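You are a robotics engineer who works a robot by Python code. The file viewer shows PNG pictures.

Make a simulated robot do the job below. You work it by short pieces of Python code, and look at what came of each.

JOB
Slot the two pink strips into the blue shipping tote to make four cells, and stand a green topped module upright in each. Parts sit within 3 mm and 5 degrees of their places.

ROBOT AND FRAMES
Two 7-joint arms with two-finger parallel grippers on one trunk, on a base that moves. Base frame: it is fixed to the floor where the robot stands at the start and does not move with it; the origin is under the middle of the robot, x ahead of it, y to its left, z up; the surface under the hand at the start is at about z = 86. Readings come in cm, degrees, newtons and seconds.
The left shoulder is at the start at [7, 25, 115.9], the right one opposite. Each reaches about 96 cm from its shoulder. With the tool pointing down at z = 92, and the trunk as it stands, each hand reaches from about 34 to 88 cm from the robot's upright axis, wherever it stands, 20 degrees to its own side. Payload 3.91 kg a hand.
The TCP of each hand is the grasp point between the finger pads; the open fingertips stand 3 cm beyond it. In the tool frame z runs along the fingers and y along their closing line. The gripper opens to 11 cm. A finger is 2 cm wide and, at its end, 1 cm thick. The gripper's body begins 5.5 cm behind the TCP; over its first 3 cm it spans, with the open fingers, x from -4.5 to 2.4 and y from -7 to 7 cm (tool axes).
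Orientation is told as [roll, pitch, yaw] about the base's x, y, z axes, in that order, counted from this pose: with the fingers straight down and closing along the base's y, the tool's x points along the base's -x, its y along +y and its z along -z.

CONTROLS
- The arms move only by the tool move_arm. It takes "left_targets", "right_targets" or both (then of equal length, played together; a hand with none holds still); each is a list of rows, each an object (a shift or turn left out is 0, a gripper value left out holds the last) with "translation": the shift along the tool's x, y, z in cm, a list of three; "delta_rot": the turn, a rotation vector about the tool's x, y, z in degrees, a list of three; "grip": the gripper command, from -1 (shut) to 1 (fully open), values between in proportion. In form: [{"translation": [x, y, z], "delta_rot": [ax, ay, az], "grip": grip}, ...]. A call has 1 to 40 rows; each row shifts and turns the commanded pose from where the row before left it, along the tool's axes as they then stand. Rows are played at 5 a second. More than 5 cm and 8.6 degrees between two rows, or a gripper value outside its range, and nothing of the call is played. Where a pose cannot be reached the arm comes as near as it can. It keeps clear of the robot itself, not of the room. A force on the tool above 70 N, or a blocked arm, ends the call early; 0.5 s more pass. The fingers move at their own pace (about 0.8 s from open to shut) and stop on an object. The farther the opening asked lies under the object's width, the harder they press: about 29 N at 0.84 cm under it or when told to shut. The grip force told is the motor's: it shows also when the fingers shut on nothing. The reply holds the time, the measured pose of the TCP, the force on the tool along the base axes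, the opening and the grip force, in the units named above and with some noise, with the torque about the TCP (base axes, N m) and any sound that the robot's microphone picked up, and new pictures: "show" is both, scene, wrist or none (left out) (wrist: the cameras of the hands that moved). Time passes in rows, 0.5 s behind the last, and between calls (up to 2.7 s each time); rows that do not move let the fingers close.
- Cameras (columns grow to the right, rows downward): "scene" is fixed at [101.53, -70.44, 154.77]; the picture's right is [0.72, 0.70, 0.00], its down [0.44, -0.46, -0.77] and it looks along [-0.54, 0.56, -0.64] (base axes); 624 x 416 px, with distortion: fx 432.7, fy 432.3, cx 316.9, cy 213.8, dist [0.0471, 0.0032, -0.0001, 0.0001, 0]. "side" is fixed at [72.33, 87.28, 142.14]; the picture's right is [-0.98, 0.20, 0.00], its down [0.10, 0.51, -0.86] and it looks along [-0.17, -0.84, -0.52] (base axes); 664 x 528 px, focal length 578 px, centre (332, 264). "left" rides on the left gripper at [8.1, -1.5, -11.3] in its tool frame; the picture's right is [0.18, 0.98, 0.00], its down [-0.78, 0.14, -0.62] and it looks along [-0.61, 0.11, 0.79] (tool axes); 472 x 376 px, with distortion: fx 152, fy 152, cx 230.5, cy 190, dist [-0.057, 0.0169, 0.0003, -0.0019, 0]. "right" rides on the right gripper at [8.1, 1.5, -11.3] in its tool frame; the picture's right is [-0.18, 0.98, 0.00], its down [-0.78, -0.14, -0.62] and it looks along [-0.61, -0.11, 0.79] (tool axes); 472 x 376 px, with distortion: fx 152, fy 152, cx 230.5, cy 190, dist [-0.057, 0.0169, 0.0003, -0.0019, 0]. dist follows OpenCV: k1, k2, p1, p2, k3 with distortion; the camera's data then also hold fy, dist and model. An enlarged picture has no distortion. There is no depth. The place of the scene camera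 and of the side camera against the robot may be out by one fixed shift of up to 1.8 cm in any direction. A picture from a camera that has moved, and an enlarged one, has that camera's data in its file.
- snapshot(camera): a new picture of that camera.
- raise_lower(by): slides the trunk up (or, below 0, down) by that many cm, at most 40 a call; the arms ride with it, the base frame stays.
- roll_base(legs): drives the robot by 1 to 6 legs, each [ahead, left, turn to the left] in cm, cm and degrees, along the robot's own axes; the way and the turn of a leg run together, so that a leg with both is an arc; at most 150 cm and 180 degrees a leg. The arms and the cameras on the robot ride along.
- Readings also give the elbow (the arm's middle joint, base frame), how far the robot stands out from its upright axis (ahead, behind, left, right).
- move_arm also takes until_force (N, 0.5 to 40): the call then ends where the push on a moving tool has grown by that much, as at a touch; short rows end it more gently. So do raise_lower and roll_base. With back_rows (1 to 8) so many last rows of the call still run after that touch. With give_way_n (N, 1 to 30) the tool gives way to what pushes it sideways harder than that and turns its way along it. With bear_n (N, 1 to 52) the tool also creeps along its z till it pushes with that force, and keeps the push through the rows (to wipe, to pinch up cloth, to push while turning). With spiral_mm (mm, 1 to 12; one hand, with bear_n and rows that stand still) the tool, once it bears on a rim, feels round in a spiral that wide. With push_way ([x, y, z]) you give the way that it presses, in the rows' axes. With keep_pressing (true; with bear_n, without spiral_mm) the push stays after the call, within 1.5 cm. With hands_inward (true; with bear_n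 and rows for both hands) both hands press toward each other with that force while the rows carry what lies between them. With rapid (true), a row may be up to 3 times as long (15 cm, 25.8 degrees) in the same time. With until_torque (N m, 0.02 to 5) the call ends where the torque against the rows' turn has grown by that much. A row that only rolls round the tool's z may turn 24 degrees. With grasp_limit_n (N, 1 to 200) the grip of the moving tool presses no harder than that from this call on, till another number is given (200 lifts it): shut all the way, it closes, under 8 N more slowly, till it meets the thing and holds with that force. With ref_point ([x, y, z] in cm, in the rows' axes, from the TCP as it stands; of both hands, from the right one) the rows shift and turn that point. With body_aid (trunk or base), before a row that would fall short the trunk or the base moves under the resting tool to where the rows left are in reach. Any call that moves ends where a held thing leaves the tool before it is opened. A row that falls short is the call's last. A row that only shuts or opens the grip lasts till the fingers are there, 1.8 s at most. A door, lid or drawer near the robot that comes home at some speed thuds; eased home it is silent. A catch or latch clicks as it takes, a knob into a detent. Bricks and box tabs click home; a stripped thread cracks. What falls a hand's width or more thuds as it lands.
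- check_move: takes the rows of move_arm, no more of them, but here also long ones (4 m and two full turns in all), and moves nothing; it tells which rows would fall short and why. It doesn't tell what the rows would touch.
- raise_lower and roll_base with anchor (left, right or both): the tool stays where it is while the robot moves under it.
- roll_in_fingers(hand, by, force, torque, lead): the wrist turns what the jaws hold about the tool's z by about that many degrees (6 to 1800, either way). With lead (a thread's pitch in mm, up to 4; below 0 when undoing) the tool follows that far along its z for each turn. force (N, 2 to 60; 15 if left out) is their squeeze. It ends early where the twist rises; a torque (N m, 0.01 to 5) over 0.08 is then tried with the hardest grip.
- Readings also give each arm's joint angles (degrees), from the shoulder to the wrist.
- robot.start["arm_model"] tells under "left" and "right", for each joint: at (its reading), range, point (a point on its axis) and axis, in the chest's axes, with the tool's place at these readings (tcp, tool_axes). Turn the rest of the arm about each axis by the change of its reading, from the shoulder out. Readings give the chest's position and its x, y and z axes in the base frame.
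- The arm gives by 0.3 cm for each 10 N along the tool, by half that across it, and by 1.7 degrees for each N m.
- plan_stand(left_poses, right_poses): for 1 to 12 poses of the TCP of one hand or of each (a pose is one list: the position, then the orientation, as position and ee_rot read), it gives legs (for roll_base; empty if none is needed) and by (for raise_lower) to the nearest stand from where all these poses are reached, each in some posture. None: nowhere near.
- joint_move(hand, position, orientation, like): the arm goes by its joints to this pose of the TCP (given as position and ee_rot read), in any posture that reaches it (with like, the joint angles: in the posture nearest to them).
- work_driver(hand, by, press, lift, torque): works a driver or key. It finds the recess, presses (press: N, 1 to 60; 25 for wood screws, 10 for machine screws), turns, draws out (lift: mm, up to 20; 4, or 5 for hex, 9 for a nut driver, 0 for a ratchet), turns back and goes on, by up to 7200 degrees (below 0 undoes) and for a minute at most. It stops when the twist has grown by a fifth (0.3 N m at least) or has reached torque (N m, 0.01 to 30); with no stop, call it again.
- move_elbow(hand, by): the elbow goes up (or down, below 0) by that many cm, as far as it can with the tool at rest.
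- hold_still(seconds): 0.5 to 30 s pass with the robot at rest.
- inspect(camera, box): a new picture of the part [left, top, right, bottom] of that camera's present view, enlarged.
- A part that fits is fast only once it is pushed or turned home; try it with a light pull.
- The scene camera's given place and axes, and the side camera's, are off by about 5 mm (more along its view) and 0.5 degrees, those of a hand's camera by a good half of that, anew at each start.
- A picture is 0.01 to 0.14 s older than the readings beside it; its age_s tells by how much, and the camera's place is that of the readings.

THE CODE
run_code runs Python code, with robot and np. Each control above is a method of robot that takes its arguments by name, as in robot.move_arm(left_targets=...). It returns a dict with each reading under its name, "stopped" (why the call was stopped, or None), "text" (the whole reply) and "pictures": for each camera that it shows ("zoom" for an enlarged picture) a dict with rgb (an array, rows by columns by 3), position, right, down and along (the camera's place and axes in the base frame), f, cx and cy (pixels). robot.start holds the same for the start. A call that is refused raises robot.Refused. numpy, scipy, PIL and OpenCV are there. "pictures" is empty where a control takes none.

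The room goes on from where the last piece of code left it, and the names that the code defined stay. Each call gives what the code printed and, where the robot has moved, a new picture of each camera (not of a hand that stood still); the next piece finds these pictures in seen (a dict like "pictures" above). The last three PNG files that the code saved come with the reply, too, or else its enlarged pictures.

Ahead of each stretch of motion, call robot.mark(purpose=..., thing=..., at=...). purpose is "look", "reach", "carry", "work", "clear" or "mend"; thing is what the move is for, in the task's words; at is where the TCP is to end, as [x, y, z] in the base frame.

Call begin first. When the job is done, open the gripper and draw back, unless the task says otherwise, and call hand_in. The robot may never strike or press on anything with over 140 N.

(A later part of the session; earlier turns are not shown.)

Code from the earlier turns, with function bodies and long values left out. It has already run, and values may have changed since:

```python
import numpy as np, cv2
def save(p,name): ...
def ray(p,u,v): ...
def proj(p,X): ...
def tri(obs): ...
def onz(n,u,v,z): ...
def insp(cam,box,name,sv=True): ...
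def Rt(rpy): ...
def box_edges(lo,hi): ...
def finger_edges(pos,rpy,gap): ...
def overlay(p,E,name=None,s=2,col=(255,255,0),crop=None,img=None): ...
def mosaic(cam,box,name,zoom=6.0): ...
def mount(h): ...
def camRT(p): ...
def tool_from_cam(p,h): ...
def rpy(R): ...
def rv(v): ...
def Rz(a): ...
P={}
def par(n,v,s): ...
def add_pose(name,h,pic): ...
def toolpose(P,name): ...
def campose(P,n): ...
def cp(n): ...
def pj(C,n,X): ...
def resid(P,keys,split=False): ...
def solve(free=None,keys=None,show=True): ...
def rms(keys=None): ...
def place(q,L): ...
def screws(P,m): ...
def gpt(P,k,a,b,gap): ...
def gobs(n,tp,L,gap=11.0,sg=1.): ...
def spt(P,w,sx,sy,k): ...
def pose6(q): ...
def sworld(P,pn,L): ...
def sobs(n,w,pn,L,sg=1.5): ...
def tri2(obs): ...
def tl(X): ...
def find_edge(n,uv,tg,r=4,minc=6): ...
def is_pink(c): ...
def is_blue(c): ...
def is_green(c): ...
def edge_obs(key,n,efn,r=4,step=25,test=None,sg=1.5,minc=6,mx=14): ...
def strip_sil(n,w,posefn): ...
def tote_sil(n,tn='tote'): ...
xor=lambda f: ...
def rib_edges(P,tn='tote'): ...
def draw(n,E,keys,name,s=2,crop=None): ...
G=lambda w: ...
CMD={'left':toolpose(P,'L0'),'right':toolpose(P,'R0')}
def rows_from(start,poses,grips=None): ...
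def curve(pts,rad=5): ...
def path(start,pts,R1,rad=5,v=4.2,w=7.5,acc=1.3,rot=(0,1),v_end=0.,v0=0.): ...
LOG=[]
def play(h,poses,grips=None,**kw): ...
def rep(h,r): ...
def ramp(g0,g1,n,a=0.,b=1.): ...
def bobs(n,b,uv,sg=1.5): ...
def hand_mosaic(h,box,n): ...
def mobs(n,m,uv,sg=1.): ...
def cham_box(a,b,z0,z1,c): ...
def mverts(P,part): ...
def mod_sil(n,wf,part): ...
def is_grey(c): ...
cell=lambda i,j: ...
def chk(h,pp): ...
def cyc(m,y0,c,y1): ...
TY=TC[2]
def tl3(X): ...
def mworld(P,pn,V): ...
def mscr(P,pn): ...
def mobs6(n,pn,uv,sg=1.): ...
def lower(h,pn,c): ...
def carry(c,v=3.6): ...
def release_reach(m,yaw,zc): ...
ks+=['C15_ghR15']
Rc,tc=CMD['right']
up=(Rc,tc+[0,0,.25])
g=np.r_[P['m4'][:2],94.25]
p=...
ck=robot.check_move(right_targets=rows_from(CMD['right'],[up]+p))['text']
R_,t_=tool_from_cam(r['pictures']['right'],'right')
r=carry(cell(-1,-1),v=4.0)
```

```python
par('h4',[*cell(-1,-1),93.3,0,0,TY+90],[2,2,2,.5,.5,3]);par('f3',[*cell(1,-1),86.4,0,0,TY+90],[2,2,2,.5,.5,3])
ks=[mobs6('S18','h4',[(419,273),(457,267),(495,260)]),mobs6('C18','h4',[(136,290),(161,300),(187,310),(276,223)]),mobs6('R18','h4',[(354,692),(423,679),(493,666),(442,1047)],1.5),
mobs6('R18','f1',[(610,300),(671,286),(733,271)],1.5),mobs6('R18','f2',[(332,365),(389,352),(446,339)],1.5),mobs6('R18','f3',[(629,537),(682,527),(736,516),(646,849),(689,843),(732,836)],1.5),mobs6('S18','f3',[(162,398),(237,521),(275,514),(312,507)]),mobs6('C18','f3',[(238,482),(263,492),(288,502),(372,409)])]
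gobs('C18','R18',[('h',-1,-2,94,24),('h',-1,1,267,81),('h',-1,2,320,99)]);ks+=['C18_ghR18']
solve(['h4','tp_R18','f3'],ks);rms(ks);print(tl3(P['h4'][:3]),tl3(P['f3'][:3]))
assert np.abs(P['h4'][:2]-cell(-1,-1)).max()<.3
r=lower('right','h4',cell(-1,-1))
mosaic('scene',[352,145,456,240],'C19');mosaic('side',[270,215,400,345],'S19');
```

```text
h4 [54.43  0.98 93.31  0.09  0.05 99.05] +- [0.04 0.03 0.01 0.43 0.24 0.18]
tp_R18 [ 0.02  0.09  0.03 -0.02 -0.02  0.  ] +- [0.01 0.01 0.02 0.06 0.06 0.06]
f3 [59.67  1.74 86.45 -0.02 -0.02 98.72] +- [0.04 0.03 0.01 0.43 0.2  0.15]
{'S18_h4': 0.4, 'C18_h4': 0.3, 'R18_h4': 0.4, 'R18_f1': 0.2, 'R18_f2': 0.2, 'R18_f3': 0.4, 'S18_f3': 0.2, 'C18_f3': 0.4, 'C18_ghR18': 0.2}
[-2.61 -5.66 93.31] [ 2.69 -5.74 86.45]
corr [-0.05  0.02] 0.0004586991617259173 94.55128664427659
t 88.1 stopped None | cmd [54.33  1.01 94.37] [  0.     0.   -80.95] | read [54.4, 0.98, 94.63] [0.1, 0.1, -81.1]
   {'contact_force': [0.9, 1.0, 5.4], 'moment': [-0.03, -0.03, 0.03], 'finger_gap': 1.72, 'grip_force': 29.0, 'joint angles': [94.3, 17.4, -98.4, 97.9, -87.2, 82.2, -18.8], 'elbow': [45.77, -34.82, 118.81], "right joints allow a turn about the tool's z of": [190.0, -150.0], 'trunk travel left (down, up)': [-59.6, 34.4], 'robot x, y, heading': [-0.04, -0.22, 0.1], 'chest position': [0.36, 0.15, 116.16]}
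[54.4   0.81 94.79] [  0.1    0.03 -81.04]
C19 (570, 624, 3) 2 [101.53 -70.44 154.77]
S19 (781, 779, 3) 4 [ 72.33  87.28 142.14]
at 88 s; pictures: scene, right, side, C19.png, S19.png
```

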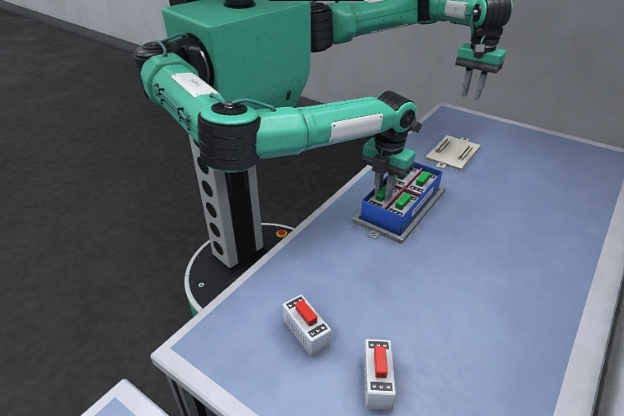

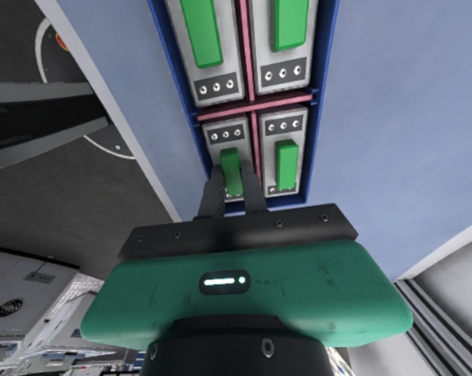

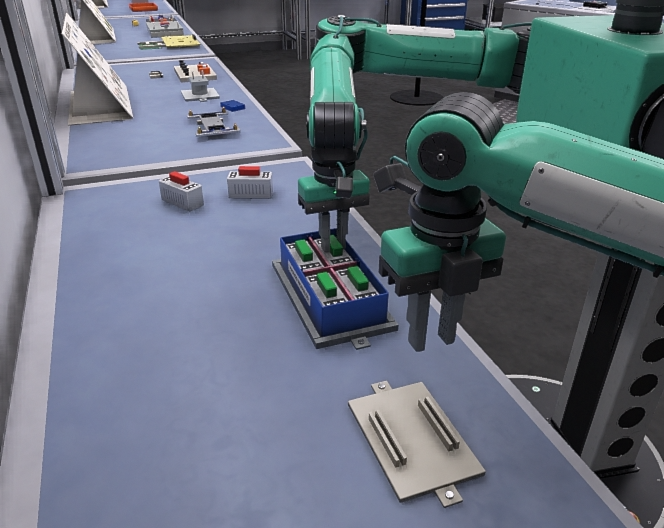

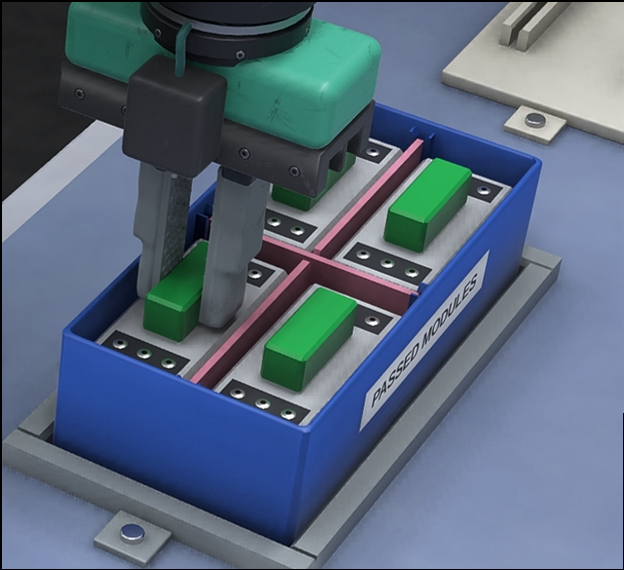

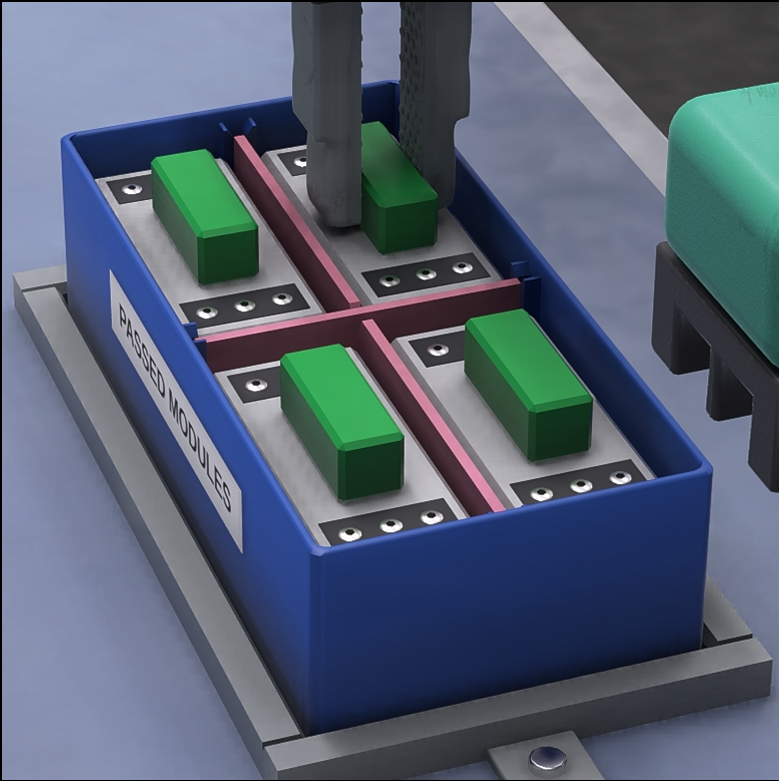

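```python
Rc,tc=CMD['right'];up=(Rc,tc+[0,0,.25]);e=[50.,-13.,111.]
p=path(up,[[tc[0],tc[1],104],e],Rc,rad=[(5,6)],v=3.6,acc=.8)
ck=robot.check_move(right_targets=rows_from(CMD['right'],[up]+p))['text'];print(ck);assert ck=='every row is in reach'
robot.mark(purpose='clear',thing='green topped module',at=e)
gr=[G(2.45)]*2+ramp(G(2.45),1,len(p),.45,.95)
r=play('right',[up,up]+p,gr,left_targets=[{'grip':float(v)} for v in gr])
print(r['left_position'],r['left_finger_gap'])
mosaic('scene',[352,145,456,240],'C20');mosaic('side',[270,215,400,345],'S20');
```

```text
every row is in reach
t 91.4 stopped None | cmd [ 50. -13. 111.] [  0.     0.   -80.95] | read [49.94, -13.12, 111.11] [0.0, -0.1, -81.1]
   {'contact_force': [0.0, 0.1, 0.0], 'moment': [-0.01, 0.01, 0.0], 'finger_gap': 10.98, 'grip_force': 0.1, 'joint angles': [108.0, 38.3, -89.3, 112.2, -72.6, 95.5, -24.1], 'elbow': [38.01, -48.32, 126.23], "right joints allow a turn about the tool's z of": [220.0, -150.0], 'trunk travel left (down, up)': [-59.6, 34.4], 'robot x, y, heading': [-0.04, -0.22, 0.1], 'chest position': [0.43, 0.03, 116.0]}
[52.19, 42.14, 106.02] 11.01
C20 (570, 624, 3) 2 [101.53 -70.44 154.77]
S20 (781, 779, 3) 4 [ 72.33  87.28 142.14]
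at 91 s; pictures: scene, right, left, side, C20.png, S20.png
```

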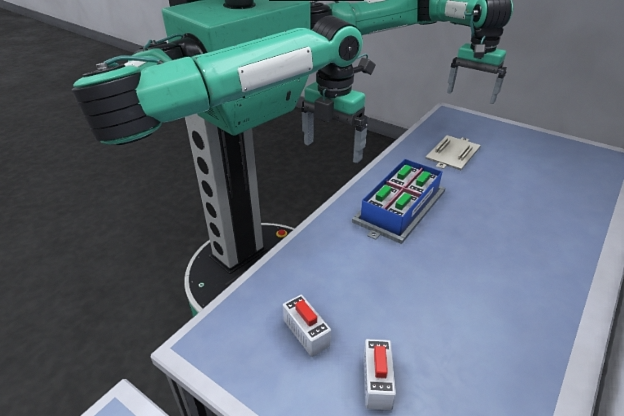

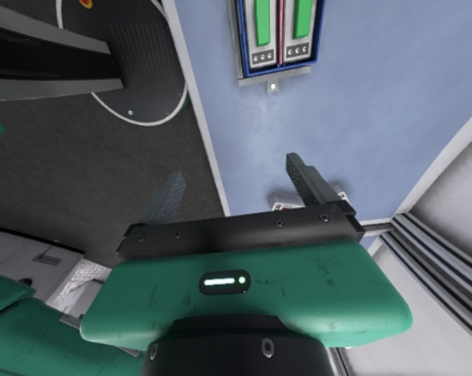

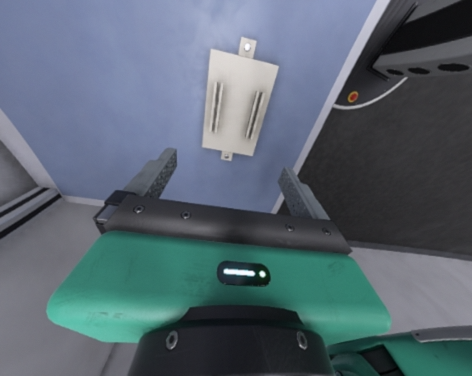

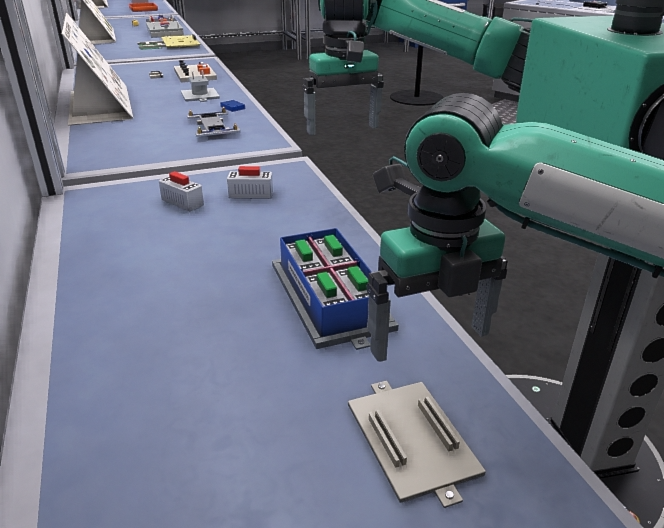

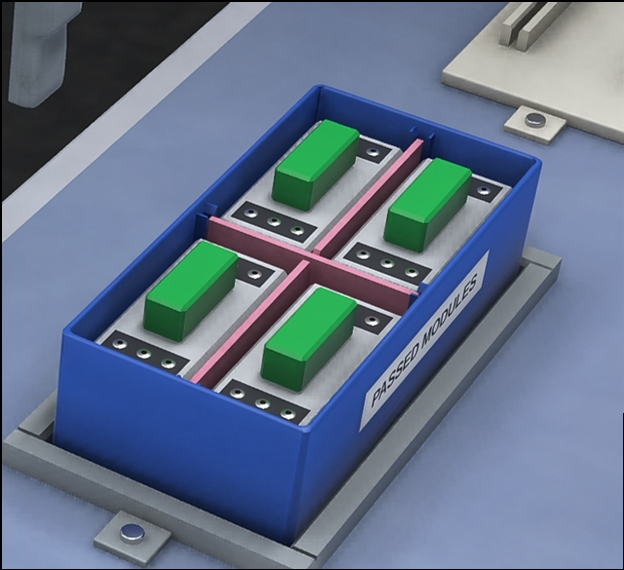

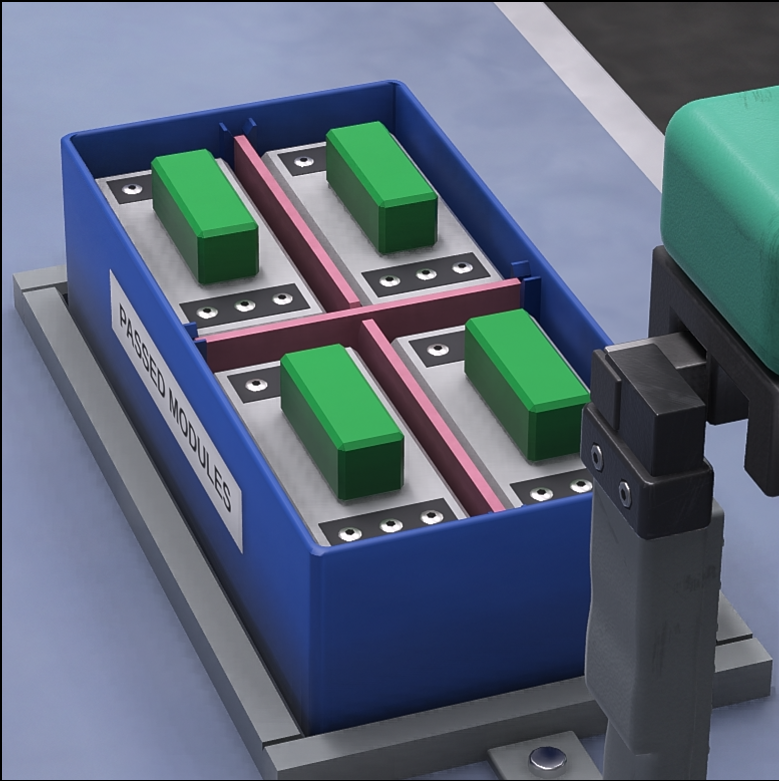

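```python
par('tote4',P['tote3'],[1,1,2])
for n in ('S20','C20'): edge_obs(n+'_et',n,tote_sil(n,'tote4'),r=4,test=lambda a,b:is_blue(a) or is_blue(b))
solve(['tote4'],['S20_et','C20_et']);TC=P['tote4'].copy()
FIN={(1,1):([(256,384),(349,533),(391,525),(431,516)],[(363,253),(387,262),(412,271),(483,190)]),(-1,1):([(437,349),(541,493),(581,485)],[(250,212),(274,221),(298,230),(373,151)]),(1,-1):([(132,188),(207,312),(245,305),(282,297)],[(238,393),(263,403),(288,413),(372,320)]),(-1,-1):([(304,161),(389,280),(426,273),(462,267)],[(120,343),(144,353),(169,362),(254,273)])}
for (i,j),(a,b) in FIN.items():
    pn='F%d%d'%(i,j);par(pn,[*cell(i,j),86.4,0,0,TC[2]+90],[2,2,2,3,3,3])
    solve([pn],[mobs6('S20',pn,a),mobs6('C20',pn,b)],show=False)
    print((i,j),'offset cm',tl3(P[pn][:3])-[2.65*i,5.64*j,86.4],'tilt',P[pn][3:5],'yaw',round(P[pn][5]-90-TC[2],2))
print('long notch edges',tl3(tri2([('S20',354,303),('C20',305,262)])[0]),tl3(tri2([('S20',367,320),('C20',316,251)])[0]))
print('short ends',tl3(tri2([('S20',518,282),('C20',213,217)])[0]),tl3(tri2([('S20',198,341),('C20',415,293)])[0]))
print('long ends',tl3(onz(cp('S20'),239,137,91.88)),tl3(onz(cp('C20'),419,140,91.88)))
print(set(k for q in LOG for k in q if 'sound' in k or 'heard' in k))
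```

```text
tote4 [56.09  6.93  9.2 ] +- [0.01 0.01 0.07]
(1, 1) offset cm [-0.01  0.03  0.04] tilt [0.14 0.2 ] yaw -0.08
(-1, 1) offset cm [0.09 0.04 0.02] tilt [-0.03  0.02] yaw -0.07
(1, -1) offset cm [ 0.04 -0.07  0.04] tilt [0.19 0.09] yaw -0.41
(-1, -1) offset cm [0.06 0.08 0.03] tilt [-0.44 -0.06] yaw -0.13
long notch edges [ 0.05 -0.47 91.81] [ 0.05  0.51 91.81]
short ends [-4.58  0.15 91.87] [ 4.73  0.06 91.88]
long ends [  0.05 -10.55  91.88] [ 0.08 10.68 91.88]
set()
at 91 s; pictures: none, as the robot has not moved
```

Request:
hand_in()

```text
Handed in.
```

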